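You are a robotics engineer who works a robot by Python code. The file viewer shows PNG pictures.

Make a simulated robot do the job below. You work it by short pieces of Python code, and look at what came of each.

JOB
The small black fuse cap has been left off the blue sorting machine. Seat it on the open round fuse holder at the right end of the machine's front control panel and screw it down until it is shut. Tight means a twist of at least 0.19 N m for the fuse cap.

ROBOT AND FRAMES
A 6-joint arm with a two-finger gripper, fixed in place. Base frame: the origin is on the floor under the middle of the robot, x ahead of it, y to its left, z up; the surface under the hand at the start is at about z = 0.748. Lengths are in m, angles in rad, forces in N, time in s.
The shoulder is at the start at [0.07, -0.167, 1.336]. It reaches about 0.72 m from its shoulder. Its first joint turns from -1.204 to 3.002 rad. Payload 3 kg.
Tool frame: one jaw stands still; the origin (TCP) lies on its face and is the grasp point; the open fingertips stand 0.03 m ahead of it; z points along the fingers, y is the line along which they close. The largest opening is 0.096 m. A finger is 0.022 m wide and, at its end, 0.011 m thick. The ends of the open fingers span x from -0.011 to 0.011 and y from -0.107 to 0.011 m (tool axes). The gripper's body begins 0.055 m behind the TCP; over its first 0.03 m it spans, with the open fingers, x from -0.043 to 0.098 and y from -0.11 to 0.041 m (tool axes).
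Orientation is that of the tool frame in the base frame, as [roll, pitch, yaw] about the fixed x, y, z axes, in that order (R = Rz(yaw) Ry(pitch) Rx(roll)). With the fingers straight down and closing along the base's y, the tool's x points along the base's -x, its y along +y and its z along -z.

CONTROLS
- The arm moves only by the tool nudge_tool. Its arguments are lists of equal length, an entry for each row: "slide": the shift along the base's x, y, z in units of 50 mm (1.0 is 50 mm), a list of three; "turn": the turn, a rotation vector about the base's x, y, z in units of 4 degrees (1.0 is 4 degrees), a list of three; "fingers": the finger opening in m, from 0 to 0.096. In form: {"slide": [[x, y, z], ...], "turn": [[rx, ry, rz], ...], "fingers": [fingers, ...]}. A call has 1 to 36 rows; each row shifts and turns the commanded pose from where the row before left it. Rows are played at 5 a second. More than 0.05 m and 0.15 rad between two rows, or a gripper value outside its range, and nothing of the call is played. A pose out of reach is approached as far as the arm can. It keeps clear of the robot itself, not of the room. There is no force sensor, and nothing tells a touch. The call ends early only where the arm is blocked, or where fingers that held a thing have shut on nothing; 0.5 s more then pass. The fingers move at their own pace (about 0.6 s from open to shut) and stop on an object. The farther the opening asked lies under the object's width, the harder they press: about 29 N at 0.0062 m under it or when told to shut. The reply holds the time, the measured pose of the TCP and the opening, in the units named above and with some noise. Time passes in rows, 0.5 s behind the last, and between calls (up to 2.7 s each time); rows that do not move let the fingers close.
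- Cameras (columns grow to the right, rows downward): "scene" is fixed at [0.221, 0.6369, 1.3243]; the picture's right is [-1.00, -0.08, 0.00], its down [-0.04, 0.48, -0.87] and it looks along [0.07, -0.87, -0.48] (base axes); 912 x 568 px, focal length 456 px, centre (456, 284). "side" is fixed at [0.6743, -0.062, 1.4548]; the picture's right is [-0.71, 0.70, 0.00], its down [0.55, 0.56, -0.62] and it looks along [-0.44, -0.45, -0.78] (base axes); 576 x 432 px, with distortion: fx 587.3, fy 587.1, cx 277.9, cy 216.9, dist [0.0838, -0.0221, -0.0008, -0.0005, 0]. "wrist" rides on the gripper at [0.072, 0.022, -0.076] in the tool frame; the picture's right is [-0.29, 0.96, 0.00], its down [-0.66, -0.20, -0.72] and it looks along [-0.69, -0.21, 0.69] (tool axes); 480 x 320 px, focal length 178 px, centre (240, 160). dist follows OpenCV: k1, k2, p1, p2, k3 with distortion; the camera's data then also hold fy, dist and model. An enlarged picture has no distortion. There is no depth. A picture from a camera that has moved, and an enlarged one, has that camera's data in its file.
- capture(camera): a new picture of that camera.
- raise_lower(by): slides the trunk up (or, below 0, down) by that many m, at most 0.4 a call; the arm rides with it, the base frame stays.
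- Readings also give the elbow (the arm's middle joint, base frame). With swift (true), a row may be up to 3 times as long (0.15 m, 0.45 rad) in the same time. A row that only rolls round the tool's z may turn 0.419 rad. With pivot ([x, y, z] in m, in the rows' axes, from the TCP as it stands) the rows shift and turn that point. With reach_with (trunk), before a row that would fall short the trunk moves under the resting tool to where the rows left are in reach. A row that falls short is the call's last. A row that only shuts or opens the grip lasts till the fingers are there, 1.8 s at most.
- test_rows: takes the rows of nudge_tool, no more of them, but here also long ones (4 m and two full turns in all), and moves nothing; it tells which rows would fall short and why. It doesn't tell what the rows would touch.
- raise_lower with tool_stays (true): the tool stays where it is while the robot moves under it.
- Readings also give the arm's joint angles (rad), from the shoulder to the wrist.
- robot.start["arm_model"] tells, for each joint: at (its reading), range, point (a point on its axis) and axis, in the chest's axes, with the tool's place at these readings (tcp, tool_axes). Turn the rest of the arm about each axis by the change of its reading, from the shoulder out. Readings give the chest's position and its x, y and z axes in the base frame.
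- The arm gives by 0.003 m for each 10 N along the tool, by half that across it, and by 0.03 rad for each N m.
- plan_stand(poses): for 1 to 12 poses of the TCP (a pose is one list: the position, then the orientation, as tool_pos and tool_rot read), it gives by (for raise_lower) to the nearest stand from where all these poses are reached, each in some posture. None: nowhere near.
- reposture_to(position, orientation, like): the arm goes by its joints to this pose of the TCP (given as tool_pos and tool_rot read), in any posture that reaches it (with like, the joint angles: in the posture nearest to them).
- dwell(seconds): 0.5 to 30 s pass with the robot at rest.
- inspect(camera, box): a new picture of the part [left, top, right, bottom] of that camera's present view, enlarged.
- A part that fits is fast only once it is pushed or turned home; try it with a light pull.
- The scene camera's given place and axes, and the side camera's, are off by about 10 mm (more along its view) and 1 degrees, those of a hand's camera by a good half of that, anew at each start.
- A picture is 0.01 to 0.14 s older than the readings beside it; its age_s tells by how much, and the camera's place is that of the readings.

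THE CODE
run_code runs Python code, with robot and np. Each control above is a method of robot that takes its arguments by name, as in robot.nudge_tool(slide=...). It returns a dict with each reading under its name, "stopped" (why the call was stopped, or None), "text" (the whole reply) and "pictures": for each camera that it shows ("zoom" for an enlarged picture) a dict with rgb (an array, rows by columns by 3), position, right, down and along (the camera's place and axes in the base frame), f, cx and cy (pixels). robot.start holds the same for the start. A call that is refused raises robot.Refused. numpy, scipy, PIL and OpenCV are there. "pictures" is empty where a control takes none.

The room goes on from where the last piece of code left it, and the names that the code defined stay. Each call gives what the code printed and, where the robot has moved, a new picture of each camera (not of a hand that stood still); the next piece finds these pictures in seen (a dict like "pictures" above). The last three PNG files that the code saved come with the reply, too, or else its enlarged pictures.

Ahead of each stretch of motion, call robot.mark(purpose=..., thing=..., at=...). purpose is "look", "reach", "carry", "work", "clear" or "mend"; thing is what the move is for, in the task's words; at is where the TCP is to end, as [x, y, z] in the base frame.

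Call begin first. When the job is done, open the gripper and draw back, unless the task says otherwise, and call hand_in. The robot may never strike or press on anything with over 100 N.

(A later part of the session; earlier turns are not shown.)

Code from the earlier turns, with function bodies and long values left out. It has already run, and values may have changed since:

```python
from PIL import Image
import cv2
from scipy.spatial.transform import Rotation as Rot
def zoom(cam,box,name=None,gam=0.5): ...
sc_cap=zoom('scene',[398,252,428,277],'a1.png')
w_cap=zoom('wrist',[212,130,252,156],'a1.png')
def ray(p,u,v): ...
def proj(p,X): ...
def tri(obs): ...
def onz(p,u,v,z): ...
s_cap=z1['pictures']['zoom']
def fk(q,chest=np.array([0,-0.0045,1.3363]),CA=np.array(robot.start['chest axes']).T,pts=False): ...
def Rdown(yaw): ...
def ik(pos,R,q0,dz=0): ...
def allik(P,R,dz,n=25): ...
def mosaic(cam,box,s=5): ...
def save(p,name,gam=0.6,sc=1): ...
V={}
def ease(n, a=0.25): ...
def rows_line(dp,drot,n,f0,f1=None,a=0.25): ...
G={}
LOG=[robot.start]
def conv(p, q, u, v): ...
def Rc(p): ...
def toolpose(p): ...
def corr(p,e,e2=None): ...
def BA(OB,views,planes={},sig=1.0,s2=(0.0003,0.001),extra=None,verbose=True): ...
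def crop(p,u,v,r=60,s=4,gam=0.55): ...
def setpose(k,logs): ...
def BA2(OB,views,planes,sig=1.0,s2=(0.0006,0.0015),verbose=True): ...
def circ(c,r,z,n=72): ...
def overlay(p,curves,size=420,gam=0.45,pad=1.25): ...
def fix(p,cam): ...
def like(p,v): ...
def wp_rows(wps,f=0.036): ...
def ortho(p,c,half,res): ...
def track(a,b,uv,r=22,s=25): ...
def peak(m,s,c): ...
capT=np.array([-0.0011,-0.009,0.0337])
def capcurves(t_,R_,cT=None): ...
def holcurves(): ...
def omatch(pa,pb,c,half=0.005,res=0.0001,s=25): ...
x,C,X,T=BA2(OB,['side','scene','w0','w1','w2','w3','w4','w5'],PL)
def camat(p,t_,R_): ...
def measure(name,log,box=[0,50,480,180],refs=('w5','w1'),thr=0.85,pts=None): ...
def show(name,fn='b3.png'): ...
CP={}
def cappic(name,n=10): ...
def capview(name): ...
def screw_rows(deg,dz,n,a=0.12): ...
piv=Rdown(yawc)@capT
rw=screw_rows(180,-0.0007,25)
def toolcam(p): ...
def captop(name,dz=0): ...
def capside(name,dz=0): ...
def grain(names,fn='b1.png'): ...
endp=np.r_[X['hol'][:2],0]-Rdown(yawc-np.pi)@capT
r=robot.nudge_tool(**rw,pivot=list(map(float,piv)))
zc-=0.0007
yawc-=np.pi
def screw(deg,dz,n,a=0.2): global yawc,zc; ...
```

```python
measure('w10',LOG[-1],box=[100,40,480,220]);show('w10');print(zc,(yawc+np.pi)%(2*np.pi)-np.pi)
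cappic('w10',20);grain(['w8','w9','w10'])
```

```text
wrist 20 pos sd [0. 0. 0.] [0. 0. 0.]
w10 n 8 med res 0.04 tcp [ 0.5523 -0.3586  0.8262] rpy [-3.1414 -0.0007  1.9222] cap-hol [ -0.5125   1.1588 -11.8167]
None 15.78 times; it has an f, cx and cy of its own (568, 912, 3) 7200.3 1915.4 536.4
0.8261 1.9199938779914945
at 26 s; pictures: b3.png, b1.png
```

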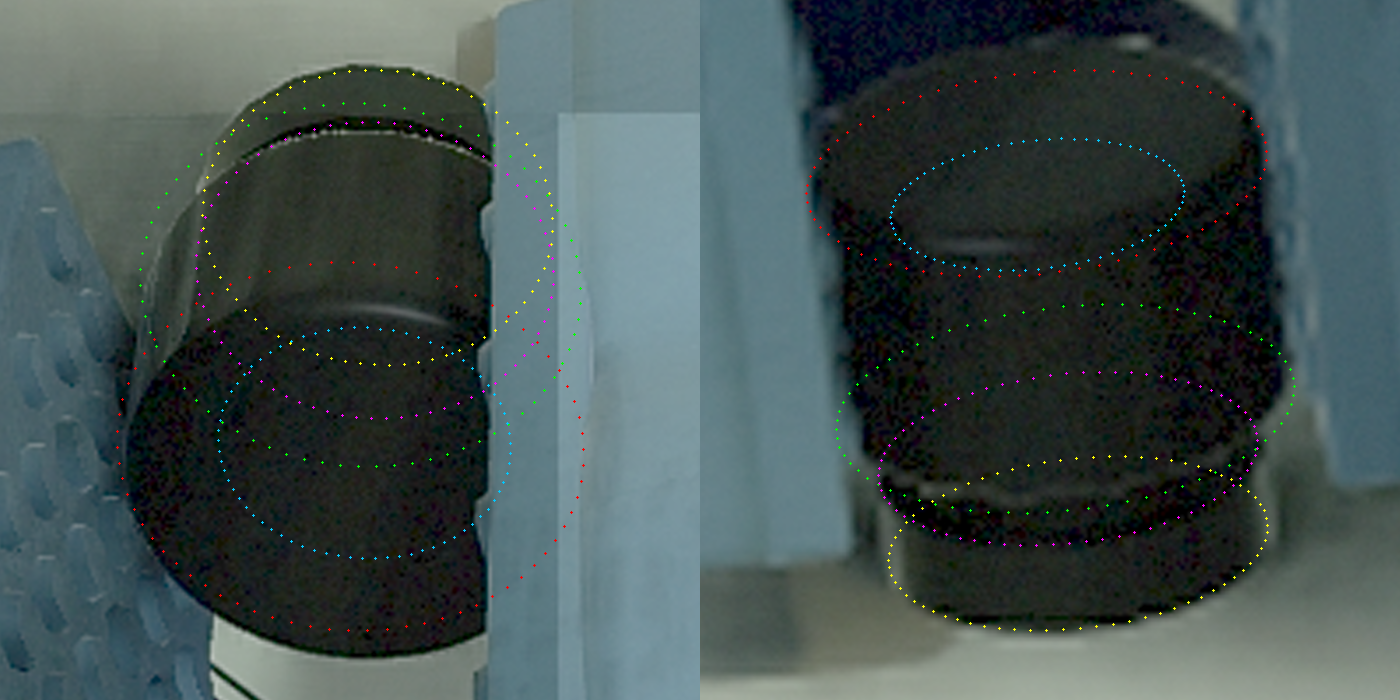

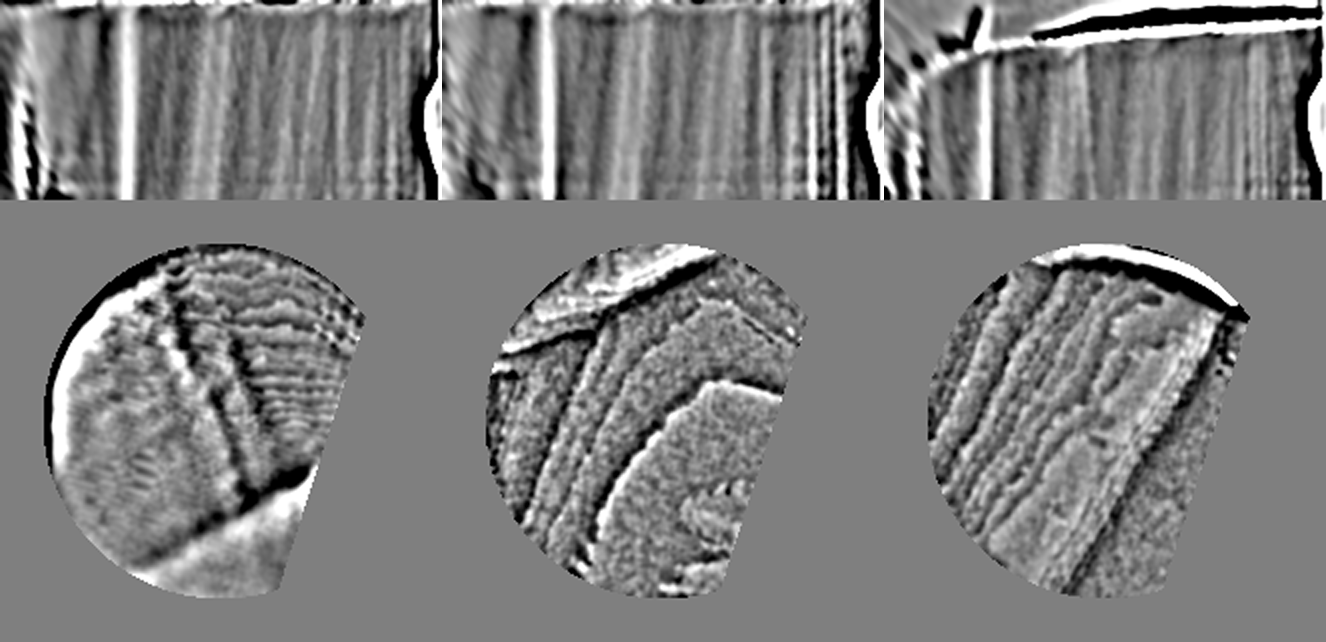

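```python
def unwrap(c,ctr,zb,half=65):
    az0=np.degrees(np.arctan2(*(c['position'][:2]-ctr[:2])[::-1]))
    A=np.arange(0,360,0.25);a,z=np.meshgrid(np.radians(A),np.linspace(zb+0.0125,zb-0.0015,84))
    P=np.stack([ctr[0]+0.0095*np.cos(a),ctr[1]+0.0095*np.sin(a),z],-1)
    uv=(proj(c,P)-0.5).astype(np.float32);im=cv2.remap(np.log(c['rgb'].astype(np.float32).mean(2)+3),uv[...,0],uv[...,1],cv2.INTER_LINEAR)
    h=cv2.GaussianBlur(im,(0,0),1.5)-cv2.GaussianBlur(im,(0,0),sigmaX=16,sigmaY=1.5)
    m=np.abs((A-az0+180)%360-180)<half
    h[:,~m]=0;k=3*1.48*np.median(np.abs(h[20:70,m]))
    return np.clip(h/k,-1,1),m,az0
hc=np.array([0.5446,-0.3637])
L=[('side0',fix(s_cap,'side'),X['cap'],0.7633),('scene0',fix(sc_cap,'scene'),X['cap'],0.7633),('w0',like(w_cap,'w0'),X['cap'],0.7633),('w2',C['w2'],X['cap'],0.7633),('w3',C['w3'],X['cap'],0.7633),
('w8',like(CP['w8'],'w8'),hc,0.7972),('w9',like(CP['w9'],'w9'),hc,0.7959),('w10',like(CP['w10'],'w10'),hc,0.7957)]
def strips(L,fn='b1.png'):
    out=[]
    for n,c,ctr,zb in L:
        h,m,az=unwrap(c,ctr,zb);im=((h*0.5+0.5)*255).astype(np.uint8);cv2.putText(im,'%s %.0f'%(n,az),(int(((az+180)%360)*4*0.9),40),0,0.7,255,2)
        im[-2:]=0;im[-8:,::120]=255;out.append(im)
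    Image.fromarray(np.vstack(out)).save(fn)
strips(L)
```

```text
at 26 s; pictures: b1.png
```

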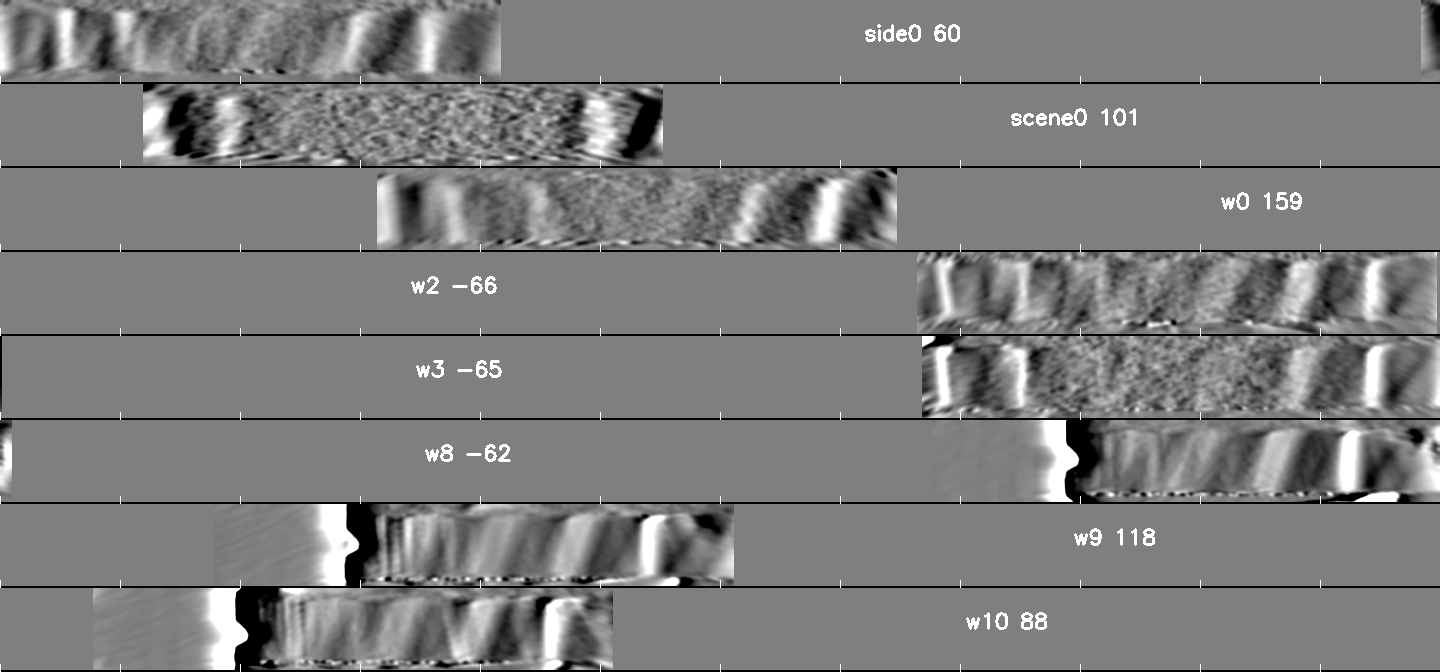

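```python
def edgeprof(c,ctr,rad,z0,z1,half=22,off=8):
    az0=np.degrees(np.arctan2(*(c['position'][:2]-ctr[:2])[::-1]))+off
    Z=np.arange(z0,z1,0.00002);a,z=np.meshgrid(np.radians(az0+np.linspace(-half,half,90)),Z)
    P=np.stack([ctr[0]+rad*np.cos(a),ctr[1]+rad*np.sin(a),z],-1)
    uv=(proj(c,P)-0.5).astype(np.float32);im=cv2.remap(c['rgb'].astype(np.float32).mean(2),uv[...,0],uv[...,1],cv2.INTER_LINEAR)
    return Z,im
from scipy.ndimage import gaussian_filter1d as g1
def capheight(n):
    c=like(CP[n],n)
    Z,im=edgeprof(c,hc,0.0078,0.7910,0.7934);d=g1(im.mean(1),4,order=1);zcol=Z[d.argmin()]
    Z,im2=edgeprof(c,hc,0.0095,0.7935,0.7995);d=g1(im2.mean(1),4,order=1);zb=Z[d.argmax()]
    Z,im3=edgeprof(c,hc,-0.0092,0.804,0.811);d=g1(im3.mean(1),4,order=1);zt=Z[d.argmax()]
    t_,R_=T[n]
    print(n,'collar %.2f capbottom %.2f captop %.2f | gap %.2f top-collar %.2f'%(zcol*1e3,zb*1e3,zt*1e3,(zb-zcol)*1e3,(zt-zcol)*1e3),'axis in tool',(R_.T@(np.r_[hc,0.80]-t_))*1e3)
for n in('w8','w9','w10'): capheight(n)
def scenetop(n):
    c=fix(G['c'+n],'scene');Z,im=edgeprof(c,hc,-0.0092,0.803,0.813,half=15,off=0)
    return overlay(c,[circ(hc,0.0095,0.809),circ(hc,0.0078,0.7884)],480,gam=0.4)
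Image.fromarray(np.vstack([np.hstack([scenetop(n) for n in('w8','w9','w10')]),np.hstack([cv2.cvtColor(capview(n),cv2.COLOR_GRAY2RGB) for n in('w8','w9','w10')])])).save('b1.png')
for n,l in zip(('w5','w6','w7','w8','w9','w10'),LOG[-6:]):
    p,R=fk(l['joint angles'],np.array(l['chest position']),np.array(l['chest axes']).T)
    print(n,(p-T[n][0])*1e3,Rot.from_matrix(R@T[n][1].T).as_rotvec())
```

```text
w8 collar 792.14 capbottom 797.22 captop 808.76 | gap 5.08 top-collar 16.62 axis in tool [-1.2847 -9.0127 27.9019]
w9 collar 792.16 capbottom 795.80 captop 807.36 | gap 3.64 top-collar 15.20 axis in tool [-1.2368 -9.0304 26.4803]
w10 collar 792.14 capbottom 795.72 captop 807.22 | gap 3.58 top-collar 15.08 axis in tool [-2.2063 -8.9862 26.1503]
w5 [ 0.2902  3.5013 -0.0934] [-0.0021 -0.0006  0.0014]
w6 [ 0.2248  3.2729 -0.0458] [-0.0026 -0.0011  0.0015]
w7 [-0.4865  3.6454  0.3549] [-0.002   0.0007  0.0007]
w8 [0.3258 3.1366 0.9608] [-0.0032  0.0017  0.001 ]
w9 [0.7295 3.4577 1.2071] [-0.0034 -0.0005 -0.0005]
w10 [0.864  3.5697 1.2579] [-0.0035 -0.0006  0.0004]
at 26 s; pictures: b1.png
```

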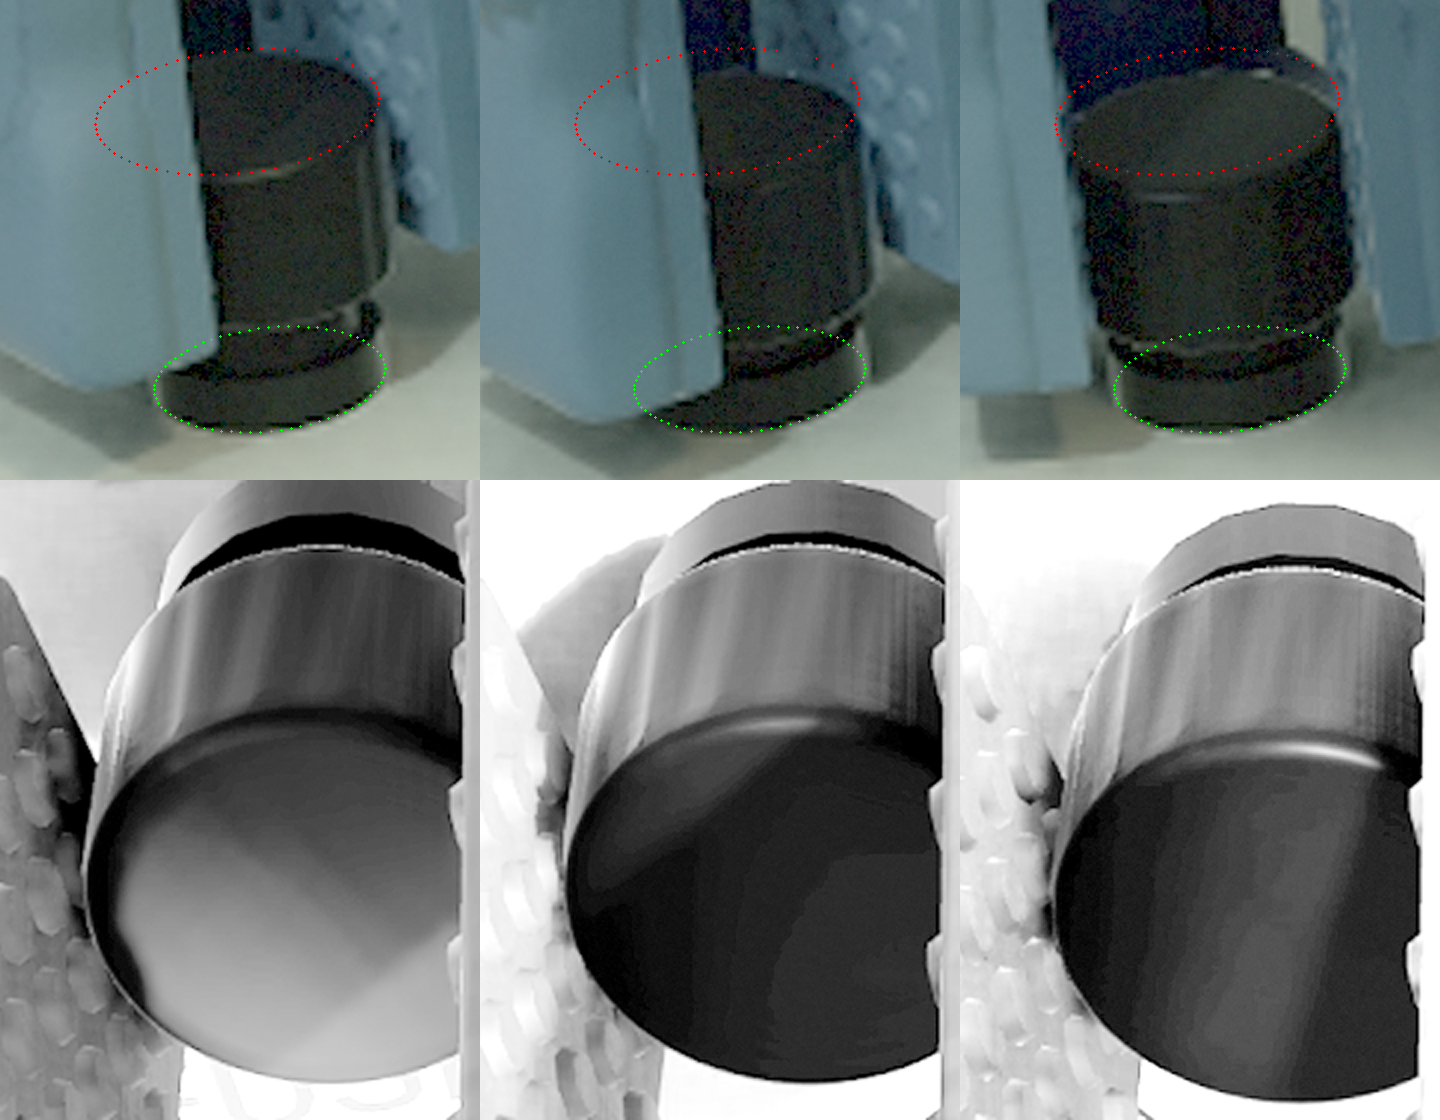

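```python
capT=np.array([-0.0018,-0.009,0.0335])
screw(35,0.0,9,a=0.3)
```

```text
time: 27.7
tool_pos: [0.555, -0.364, 0.8255]
tool_rot: [-3.137, 0.001, 1.31]
gripper_width: 0.0179
joint angles: [1.176, 0.279, 0.0, 0.476, 0.105, -1.669, 1.583]
elbow: [0.3115, -0.2393, 1.0163]
joints allow a turn about the tool's z of: [1.396, -4.538]
trunk travel left (down, up): [-0.668, 0.272]
chest position: [0.0017, -0.0022, 1.0906]
chest axes: [[1.0, -0.0001, -0.0008], [0.0001, 1.0, 0.0023], [0.0008, -0.0023, 1.0]]
at 28 s; pictures: scene, wrist, side
```

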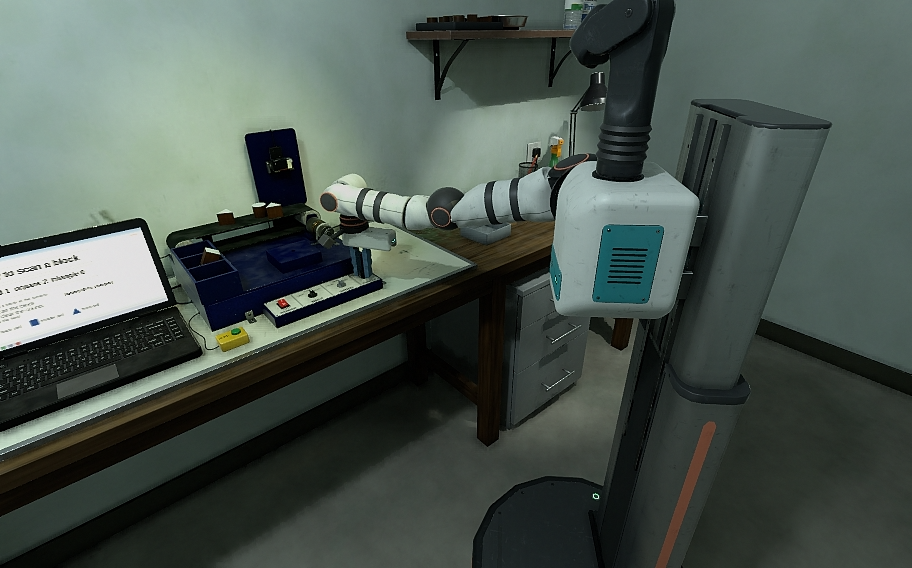

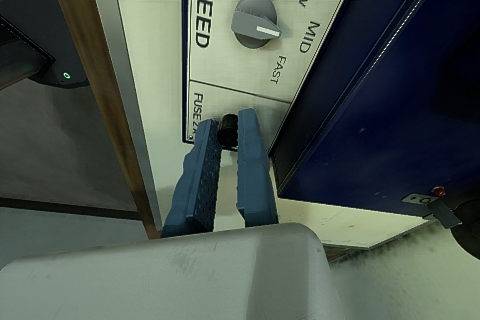

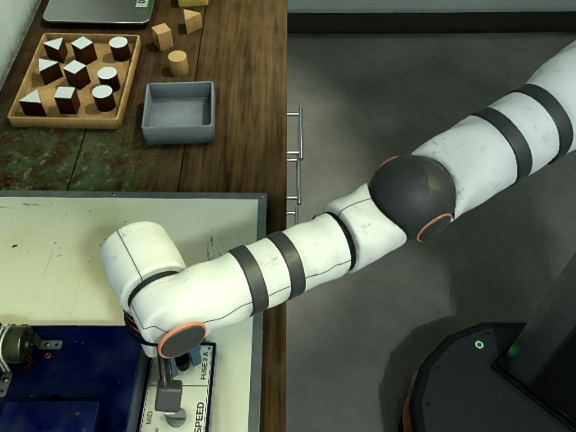

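```python
def check(n,box=[100,20,480,220]):
    measure(n,LOG[-1],box=box);show(n);print(zc,(yawc+np.pi)%(2*np.pi)-np.pi)
    cappic(n,8);capheight(n);l=LOG[-1]
    p,R=fk(l['joint angles'],np.array(l['chest position']),np.array(l['chest axes']).T)
    print(n,(p-T[n][0])*1e3,Rot.from_matrix(R@T[n][1].T).as_rotvec())
check('w11',[60,0,440,220])
```

```text
wrist 20 pos sd [0. 0. 0.] [0. 0. 0.]
w11 n 6 med res 0.03 tcp [ 0.5539 -0.3647  0.8259] rpy [-3.1379  0.0005  1.3105] cap-hol [ -0.1443  -0.2617 -11.84  ]
None 15.78 times; it has an f, cx and cy of its own (568, 912, 3) 7200.3 1915.4 536.4
0.8261 1.309128639793479
w11 collar 792.14 capbottom 795.70 captop 807.20 | gap 3.56 top-collar 15.06 axis in tool [-1.4275 -9.0988 25.9279]
w11 [0.4963 3.882  0.4556] [-0.0015  0.0011 -0.0008]
at 28 s; pictures: b3.png
```

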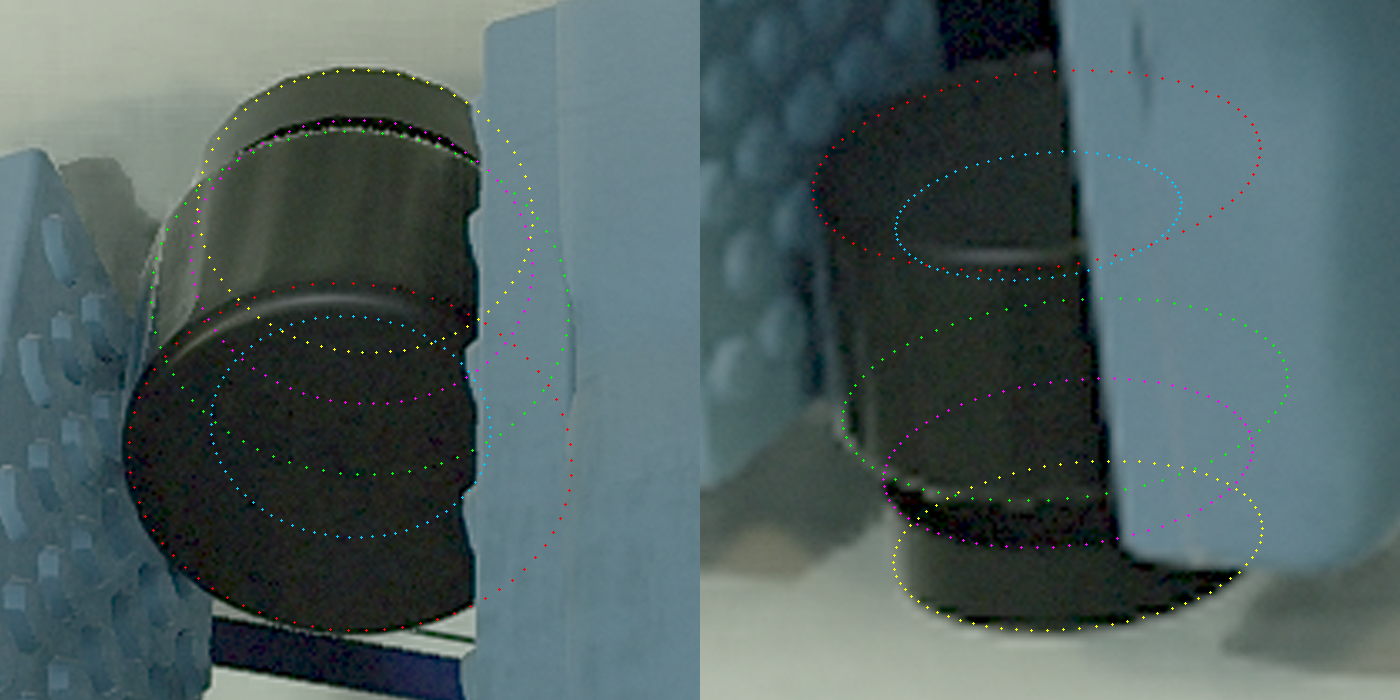

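```python
robot.mark(purpose='work',thing='fuse cap',at=[0.5539,-0.3647,0.829])
r=robot.nudge_tool(**rows_line([0,0,0.0035],[0,0,0],3,0.0,a=0.3));LOG.append(r);print(r['text']);zc+=0.0035
```

```text
time: 28.5
tool_pos: [0.555, -0.364, 0.8255]
tool_rot: [-3.137, -0.001, 1.308]
gripper_width: 0.0179
joint angles: [1.169, 0.281, 0.0, 0.492, 0.108, -1.677, 1.587]
elbow: [0.3113, -0.2421, 1.0161]
joints allow a turn about the tool's z of: [1.396, -4.538]
trunk travel left (down, up): [-0.668, 0.272]
chest position: [0.0026, -0.0034, 1.0899]
chest axes: [[1.0, 0.0, -0.0013], [0.0, 1.0, 0.0026], [0.0013, -0.0026, 1.0]]
at 29 s; pictures: scene, wrist, side
```

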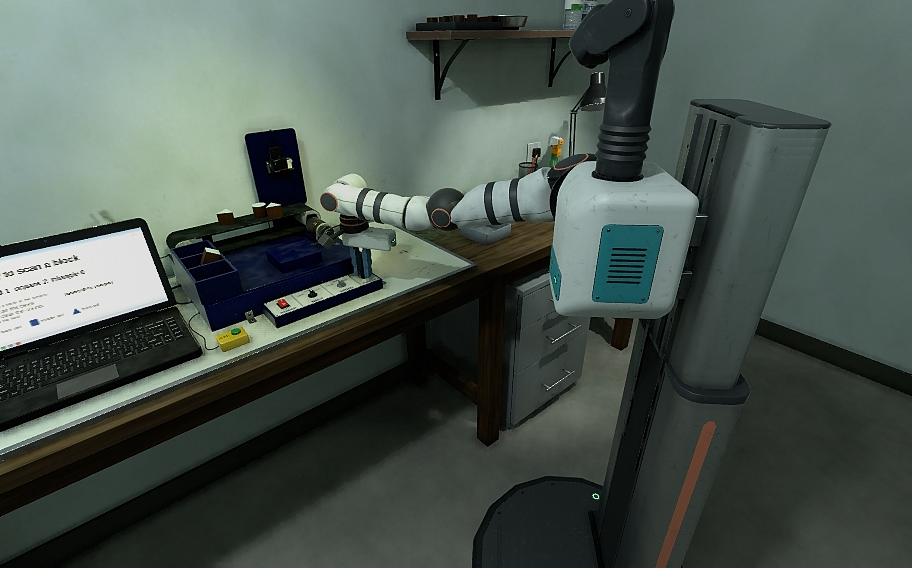

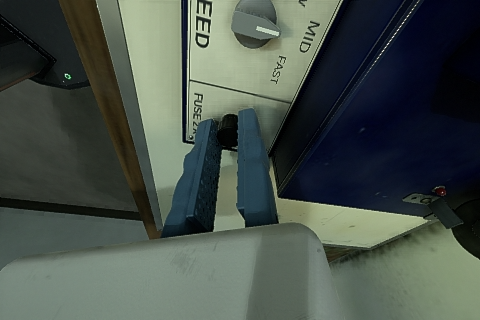

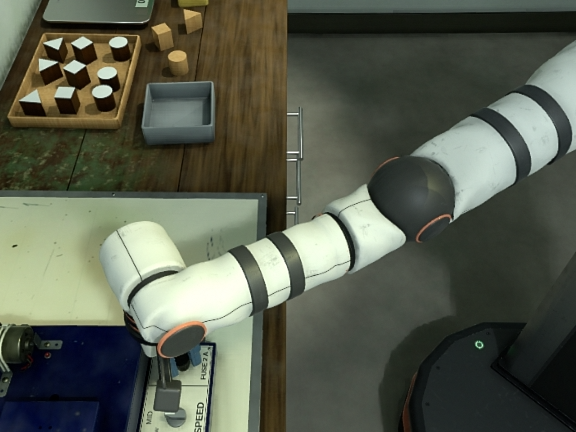

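```python
check('w12',[60,0,440,220])
```

```text
wrist 20 pos sd [0. 0. 0.] [0. 0. 0.]
w12 n 5 med res 0.03 tcp [ 0.5538 -0.3647  0.8259] rpy [-3.1374 -0.0013  1.3074] cap-hol [ -0.1767  -0.2247 -11.8513]
None 15.78 times; it has an f, cx and cy of its own (568, 912, 3) 7200.3 1915.4 536.4
0.8295999999999999 1.309128639793479
w12 collar 792.12 capbottom 795.70 captop 807.20 | gap 3.58 top-collar 15.08 axis in tool [-1.4411 -9.0625 25.9172]
w12 [0.9649 2.3265 0.1723] [-0.0031  0.0003 -0.0015]
at 29 s; pictures: b3.png
```

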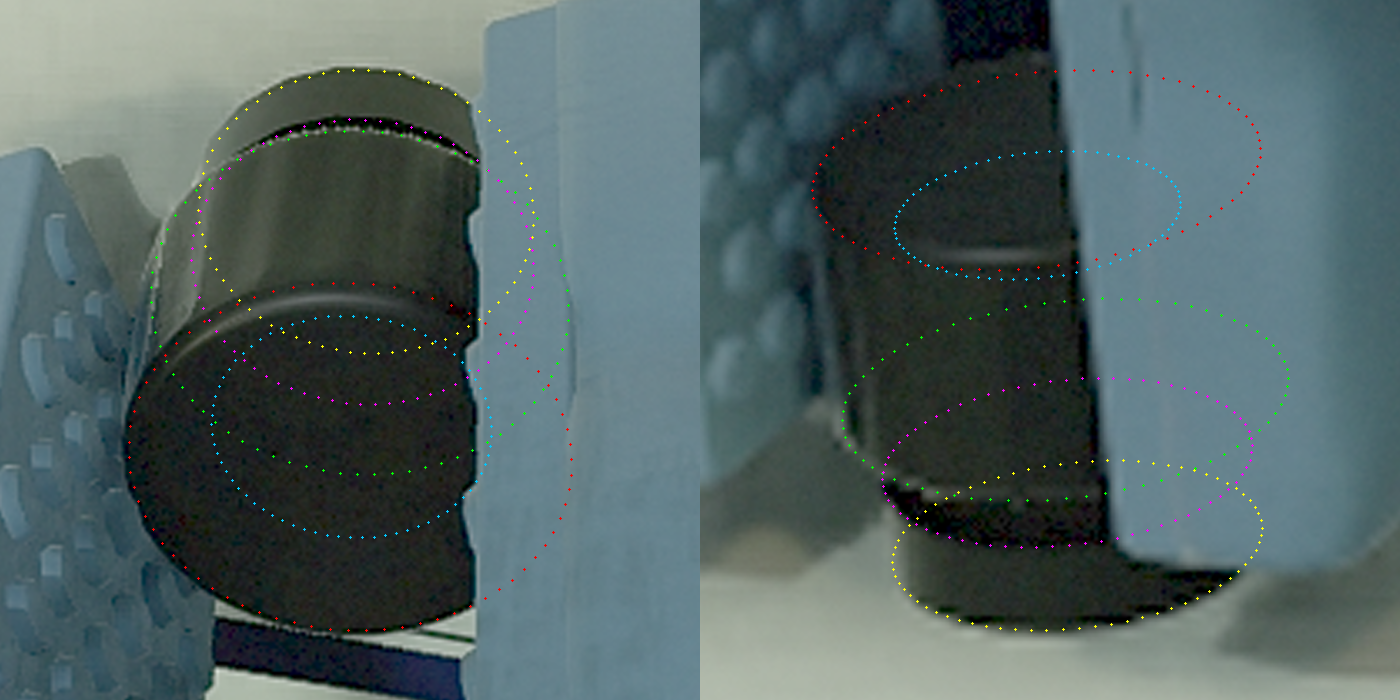

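```python
capT=np.array([-0.0014,-0.009,0.0331])
screw(1.0,-0.003,3,a=0.3)
```

```text
time: 29.2
tool_pos: [0.555, -0.3642, 0.8255]
tool_rot: [-3.136, -0.002, 1.296]
gripper_width: 0.0179
joint angles: [1.182, 0.281, 0.0, 0.469, 0.106, -1.667, 1.595]
elbow: [0.315, -0.2401, 1.0184]
joints allow a turn about the tool's z of: [1.396, -4.538]
trunk travel left (down, up): [-0.668, 0.272]
chest position: [0.0024, -0.003, 1.0902]
chest axes: [[1.0, 0.0001, -0.0011], [-0.0001, 1.0, 0.0022], [0.0011, -0.0022, 1.0]]
at 29 s; pictures: scene, wrist, side
```

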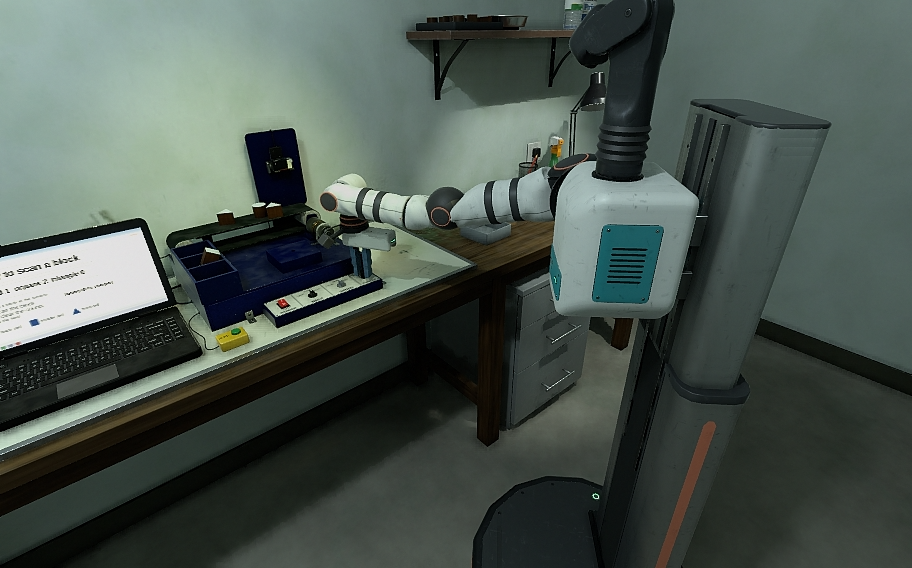

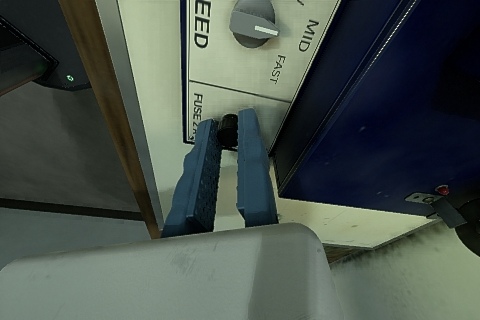

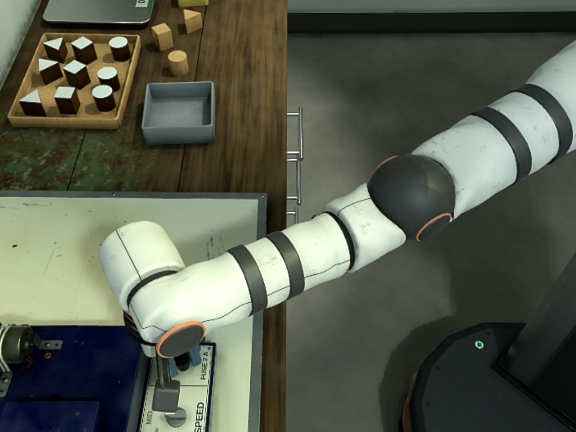

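```python
check('w13',[60,0,440,220])
```

```text
wrist 20 pos sd [0. 0. 0.] [0. 0. 0.]
w13 n 5 med res 0.04 tcp [ 0.5538 -0.3649  0.8259] rpy [-3.1354 -0.0018  1.2958] cap-hol [ -0.0943   0.1589 -11.4181]
None 15.78 times; it has an f, cx and cy of its own (568, 912, 3) 7200.3 1915.4 536.4
0.8265999999999999 1.2916753472735358
w13 collar 792.14 capbottom 795.72 captop 807.20 | gap 3.58 top-collar 15.06 axis in tool [-1.4304 -9.0541 25.9498]
w13 [1.4551 2.5233 1.0829] [-0.003  -0.0018 -0.0003]
at 29 s; pictures: b3.png
```

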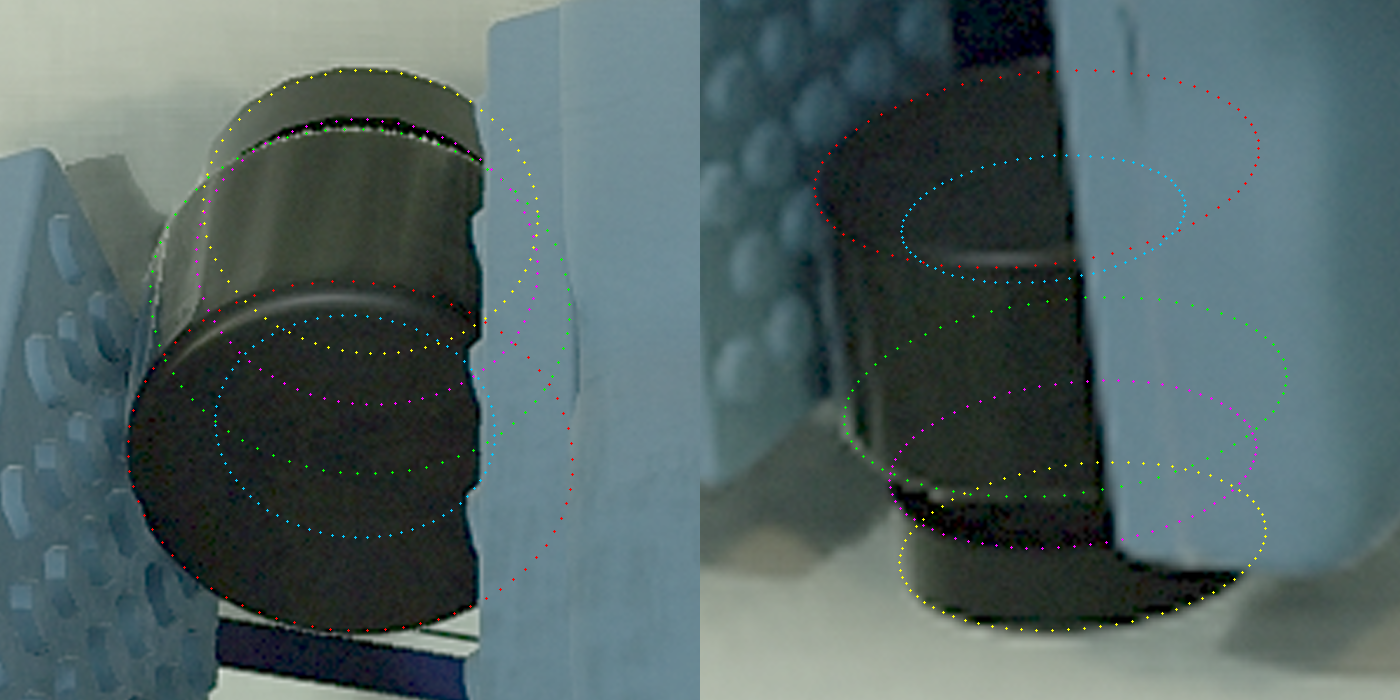

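```python
robot.mark(purpose='clear',thing='fuse cap',at=[0.545,-0.362,0.90])
tyv=Rdown(yawc)[:,1]
r=robot.nudge_tool(slide=[[0,0,0],list(map(float,tyv*0.0015/0.05))],turn=[[0,0,0]]*2,fingers=[0.032,0.032]);LOG.append(r);print(r['text'])
```

```text
time: 30.4
tool_pos: [0.5551, -0.3645, 0.8254]
tool_rot: [-3.14, 0.004, 1.293]
gripper_width: 0.0319
joint angles: [1.18, 0.279, 0.0, 0.471, 0.101, -1.662, 1.6]
elbow: [0.3139, -0.2399, 1.018]
joints allow a turn about the tool's z of: [1.396, -4.538]
trunk travel left (down, up): [-0.668, 0.272]
chest position: [0.0014, -0.0021, 1.0908]
chest axes: [[1.0, 0.0, -0.0014], [0.0, 1.0, 0.0019], [0.0014, -0.0019, 1.0]]
at 30 s; pictures: scene, wrist, side
```

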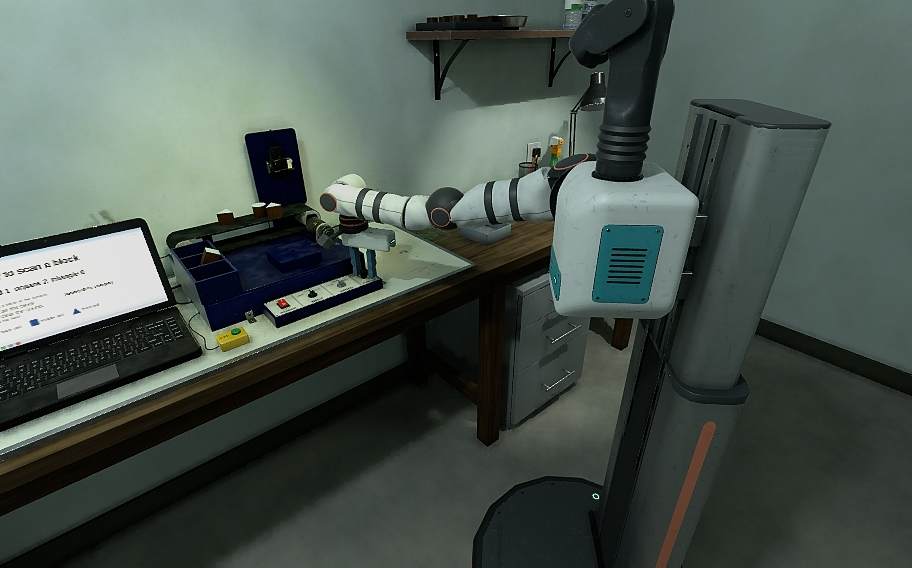

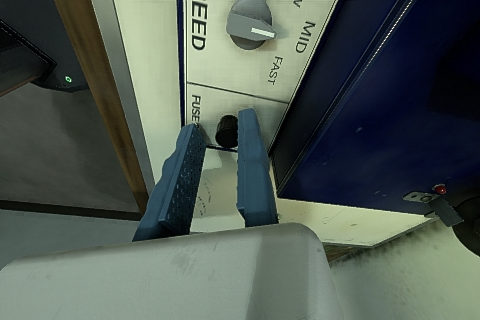

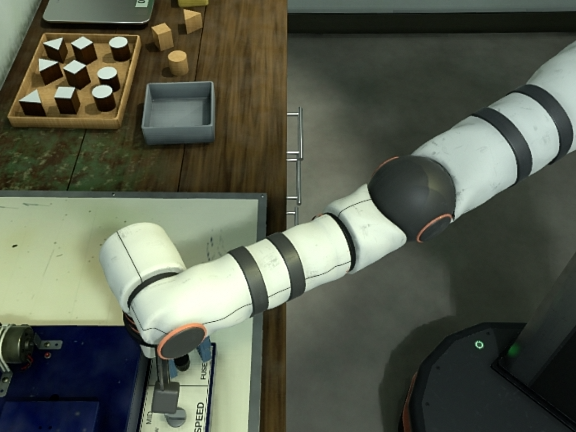

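```python
check('w14',[60,0,440,220])
P0=T['w14'][0]
B=[P0,P0+[0,0,0.035],P0+[-0.002,0,0.06],P0+[-0.006,0.002,0.08]]
s=np.r_[0,np.cumsum(ease(9,0.35))][:,None]
path=(1-s)**3*B[0]+3*s*(1-s)**2*B[1]+3*s*s*(1-s)*B[2]+s**3*B[3]
up=wp_rows([(p,0) for p in path],0.032)
print(robot.test_rows(**up)['text'])
```

```text
wrist 20 pos sd [0. 0. 0.] [0. 0. 0.]
w14 n 5 med res 0.03 tcp [ 0.5553 -0.3647  0.8257] rpy [-3.1416  0.0033  1.2913] cap-hol [  1.4836   0.1249 -11.6638]
None 15.78 times; it has an f, cx and cy of its own (568, 912, 3) 7200.3 1915.4 536.4
0.8265999999999999 1.2916753472735358
w14 collar 792.14 capbottom 795.74 captop 807.22 | gap 3.60 top-collar 15.08 axis in tool [ -1.8706 -10.5361  25.7055]
w14 [-0.191   3.0463  1.5141] [-0.0025 -0.0005  0.0006]
every row is in reach
at 30 s; pictures: scene, wrist, side, b3.png
```

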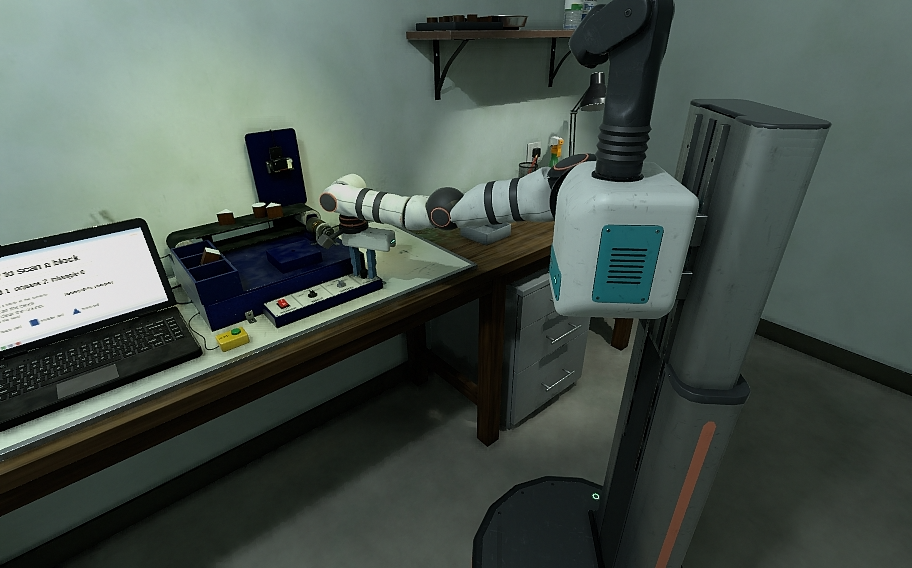

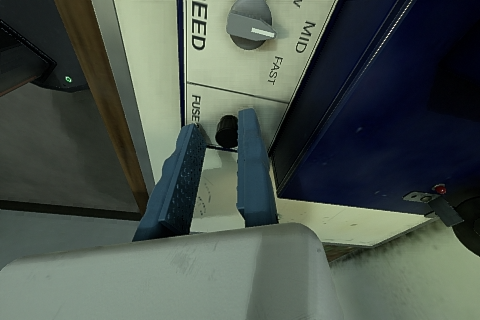

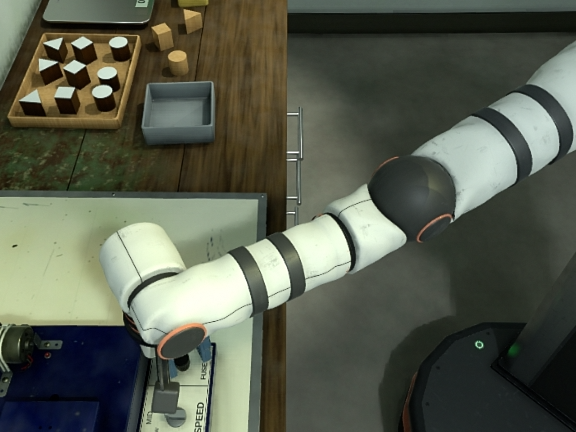

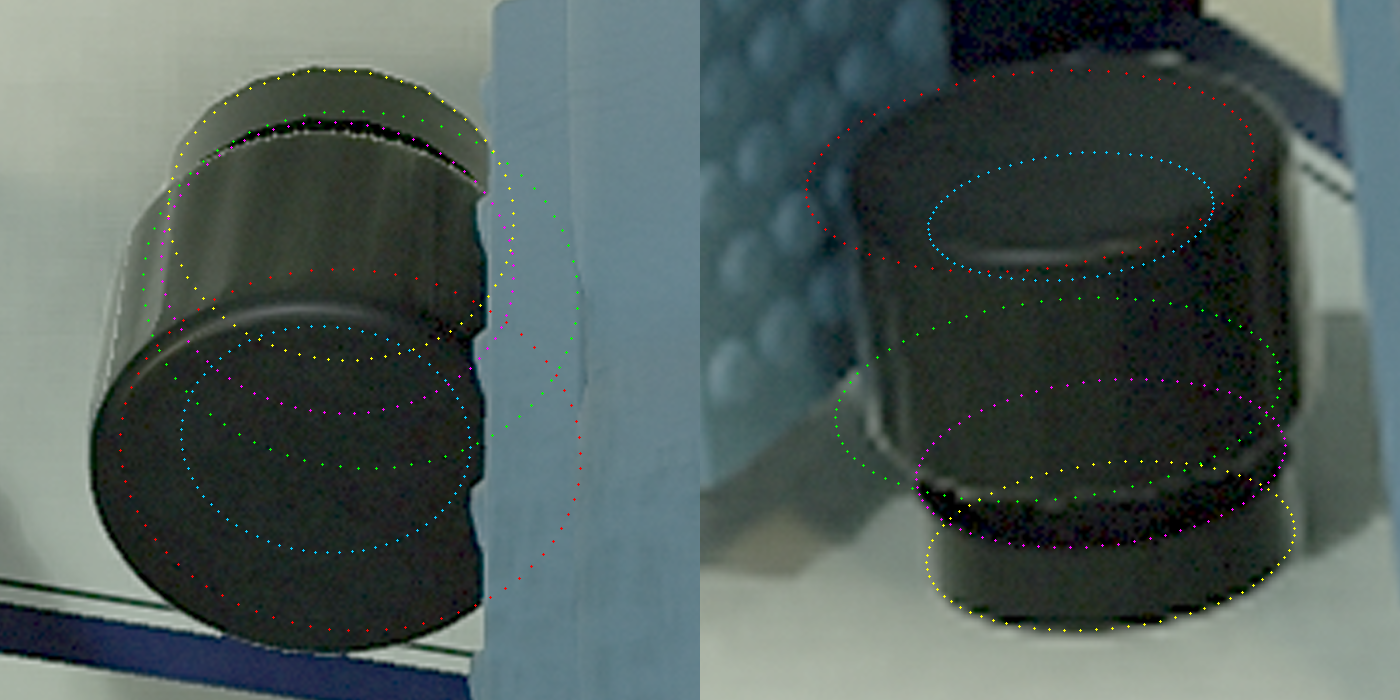

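```python
from scipy.ndimage import map_coordinates
def rim(n,zt,lo=-35,hi=55):
    c=like(CP[n],n);az0=np.degrees(np.arctan2(*(c['position'][:2]-hc)[::-1]))+180
    A=az0+np.arange(lo,hi,0.25);Rr=np.arange(0.0084,0.0101,0.00001);a,rr=np.meshgrid(np.radians(A),Rr)
    P=np.stack([hc[0]+rr*np.cos(a),hc[1]+rr*np.sin(a),np.full_like(a,zt)],-1)
    uv=proj(c,P)-0.5;im=map_coordinates(c['rgb'].mean(2),[uv[...,1],uv[...,0]],order=3,mode='nearest')
    d=np.maximum(g1(im,3,axis=0,order=1),0)**2
    return A,(d*Rr[:,None]).sum(0)/d.sum(0),im
ZT=dict(w8=.80876,w9=.80736,w10=.80722,w11=.8072,w12=.8072,w13=.8072,w14=.80722)
rowsim=[]
for n,zt in ZT.items():
    A,e,im=rim(n,zt,-45,35);u=A-A.mean();res=(e-np.polyval(np.polyfit(u,e,4),u))*1e3
    res=np.clip(res,-0.05,0.05);w=np.hanning(len(A))
    Ns=np.arange(16,100);sp=np.array([(res*w*np.exp(-1j*N*np.radians(A))).sum()/w.sum()*2 for N in Ns])
    print(n,'yaw %.2f'%np.degrees(Rot.from_matrix(T[n][1]).as_euler('xyz')[2]),'peak',Ns[np.abs(sp).argmax()],[(N,round(abs(sp[N-16]),4),int(np.degrees(np.angle(sp[N-16])))) for N in(24,32,40,48,64)])
    pl=np.full((110,960),255,np.uint8);cv2.polylines(pl,[np.c_[np.arange(len(A))*3,55-res*1000].astype(np.int32)],False,0,1)
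    rowsim.append(np.hstack([pl,cv2.resize(np.clip(im*1.3,0,255).astype(np.uint8),(480,110))]))
Image.fromarray(np.vstack(rowsim)).save('b1.png')
# moving finger's place in the wrist pictures
for n in('w5','w8','w9','w10','w11','w12','w13'):
    a=V['w9'];uv=(1062-1200+a['cx'],598-800+a['cy'])
    u,sc=track(a,V[n],uv,r=14,s=8)
    print(n,None if u is None else (u-[V[n]['cx'],V[n]['cy']]).round(2),round(float(sc),3))
L=[(n,like(CP[n],n),hc,ZT[n]-0.0115) for n in ZT];strips(L,'b2.png')
```

```text
w8 yaw -40.00 peak 21 [(24, np.float64(0.0127), -63), (32, np.float64(0.0114), 11), (40, np.float64(0.0078), -128), (48, np.float64(0.0075), -51), (64, np.float64(0.0077), -36)]
w9 yaw 140.32 peak 30 [(24, np.float64(0.0029), 85), (32, np.float64(0.0069), -145), (40, np.float64(0.0011), 60), (48, np.float64(0.006), -142), (64, np.float64(0.0007), -67)]
w10 yaw 110.14 peak 74 [(24, np.float64(0.0032), 133), (32, np.float64(0.0034), -169), (40, np.float64(0.0039), -141), (48, np.float64(0.0023), 10), (64, np.float64(0.0016), 138)]
w11 yaw 75.09 peak 23 [(24, np.float64(0.0209), 7), (32, np.float64(0.0075), 115), (40, np.float64(0.003), 101), (48, np.float64(0.0121), 33), (64, np.float64(0.0103), -55)]
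w12 yaw 74.91 peak 23 [(24, np.float64(0.0194), -2), (32, np.float64(0.0073), 129), (40, np.float64(0.0055), 125), (48, np.float64(0.0134), 64), (64, np.float64(0.0107), -21)]
w13 yaw 74.24 peak 49 [(24, np.float64(0.0156), 14), (32, np.float64(0.0066), 63), (40, np.float64(0.0037), 85), (48, np.float64(0.0157), 45), (64, np.float64(0.0093), -98)]
w14 yaw 73.99 peak 16 [(24, np.float64(0.0127), -126), (32, np.float64(0.003), -179), (40, np.float64(0.0082), 142), (48, np.float64(0.0109), 159), (64, np.float64(0.005), -103)]
w5 [-137.98 -201.94] 0.756
w8 [-137.41 -201.71] 0.641
w9 [-138.   -202.01] 1.0
w10 [-138.09 -201.93] 0.819
w11 None 0.0
w12 None 0.0
w13 [-138.1  -202.13] 0.673
at 30 s; pictures: b1.png, b2.png
```

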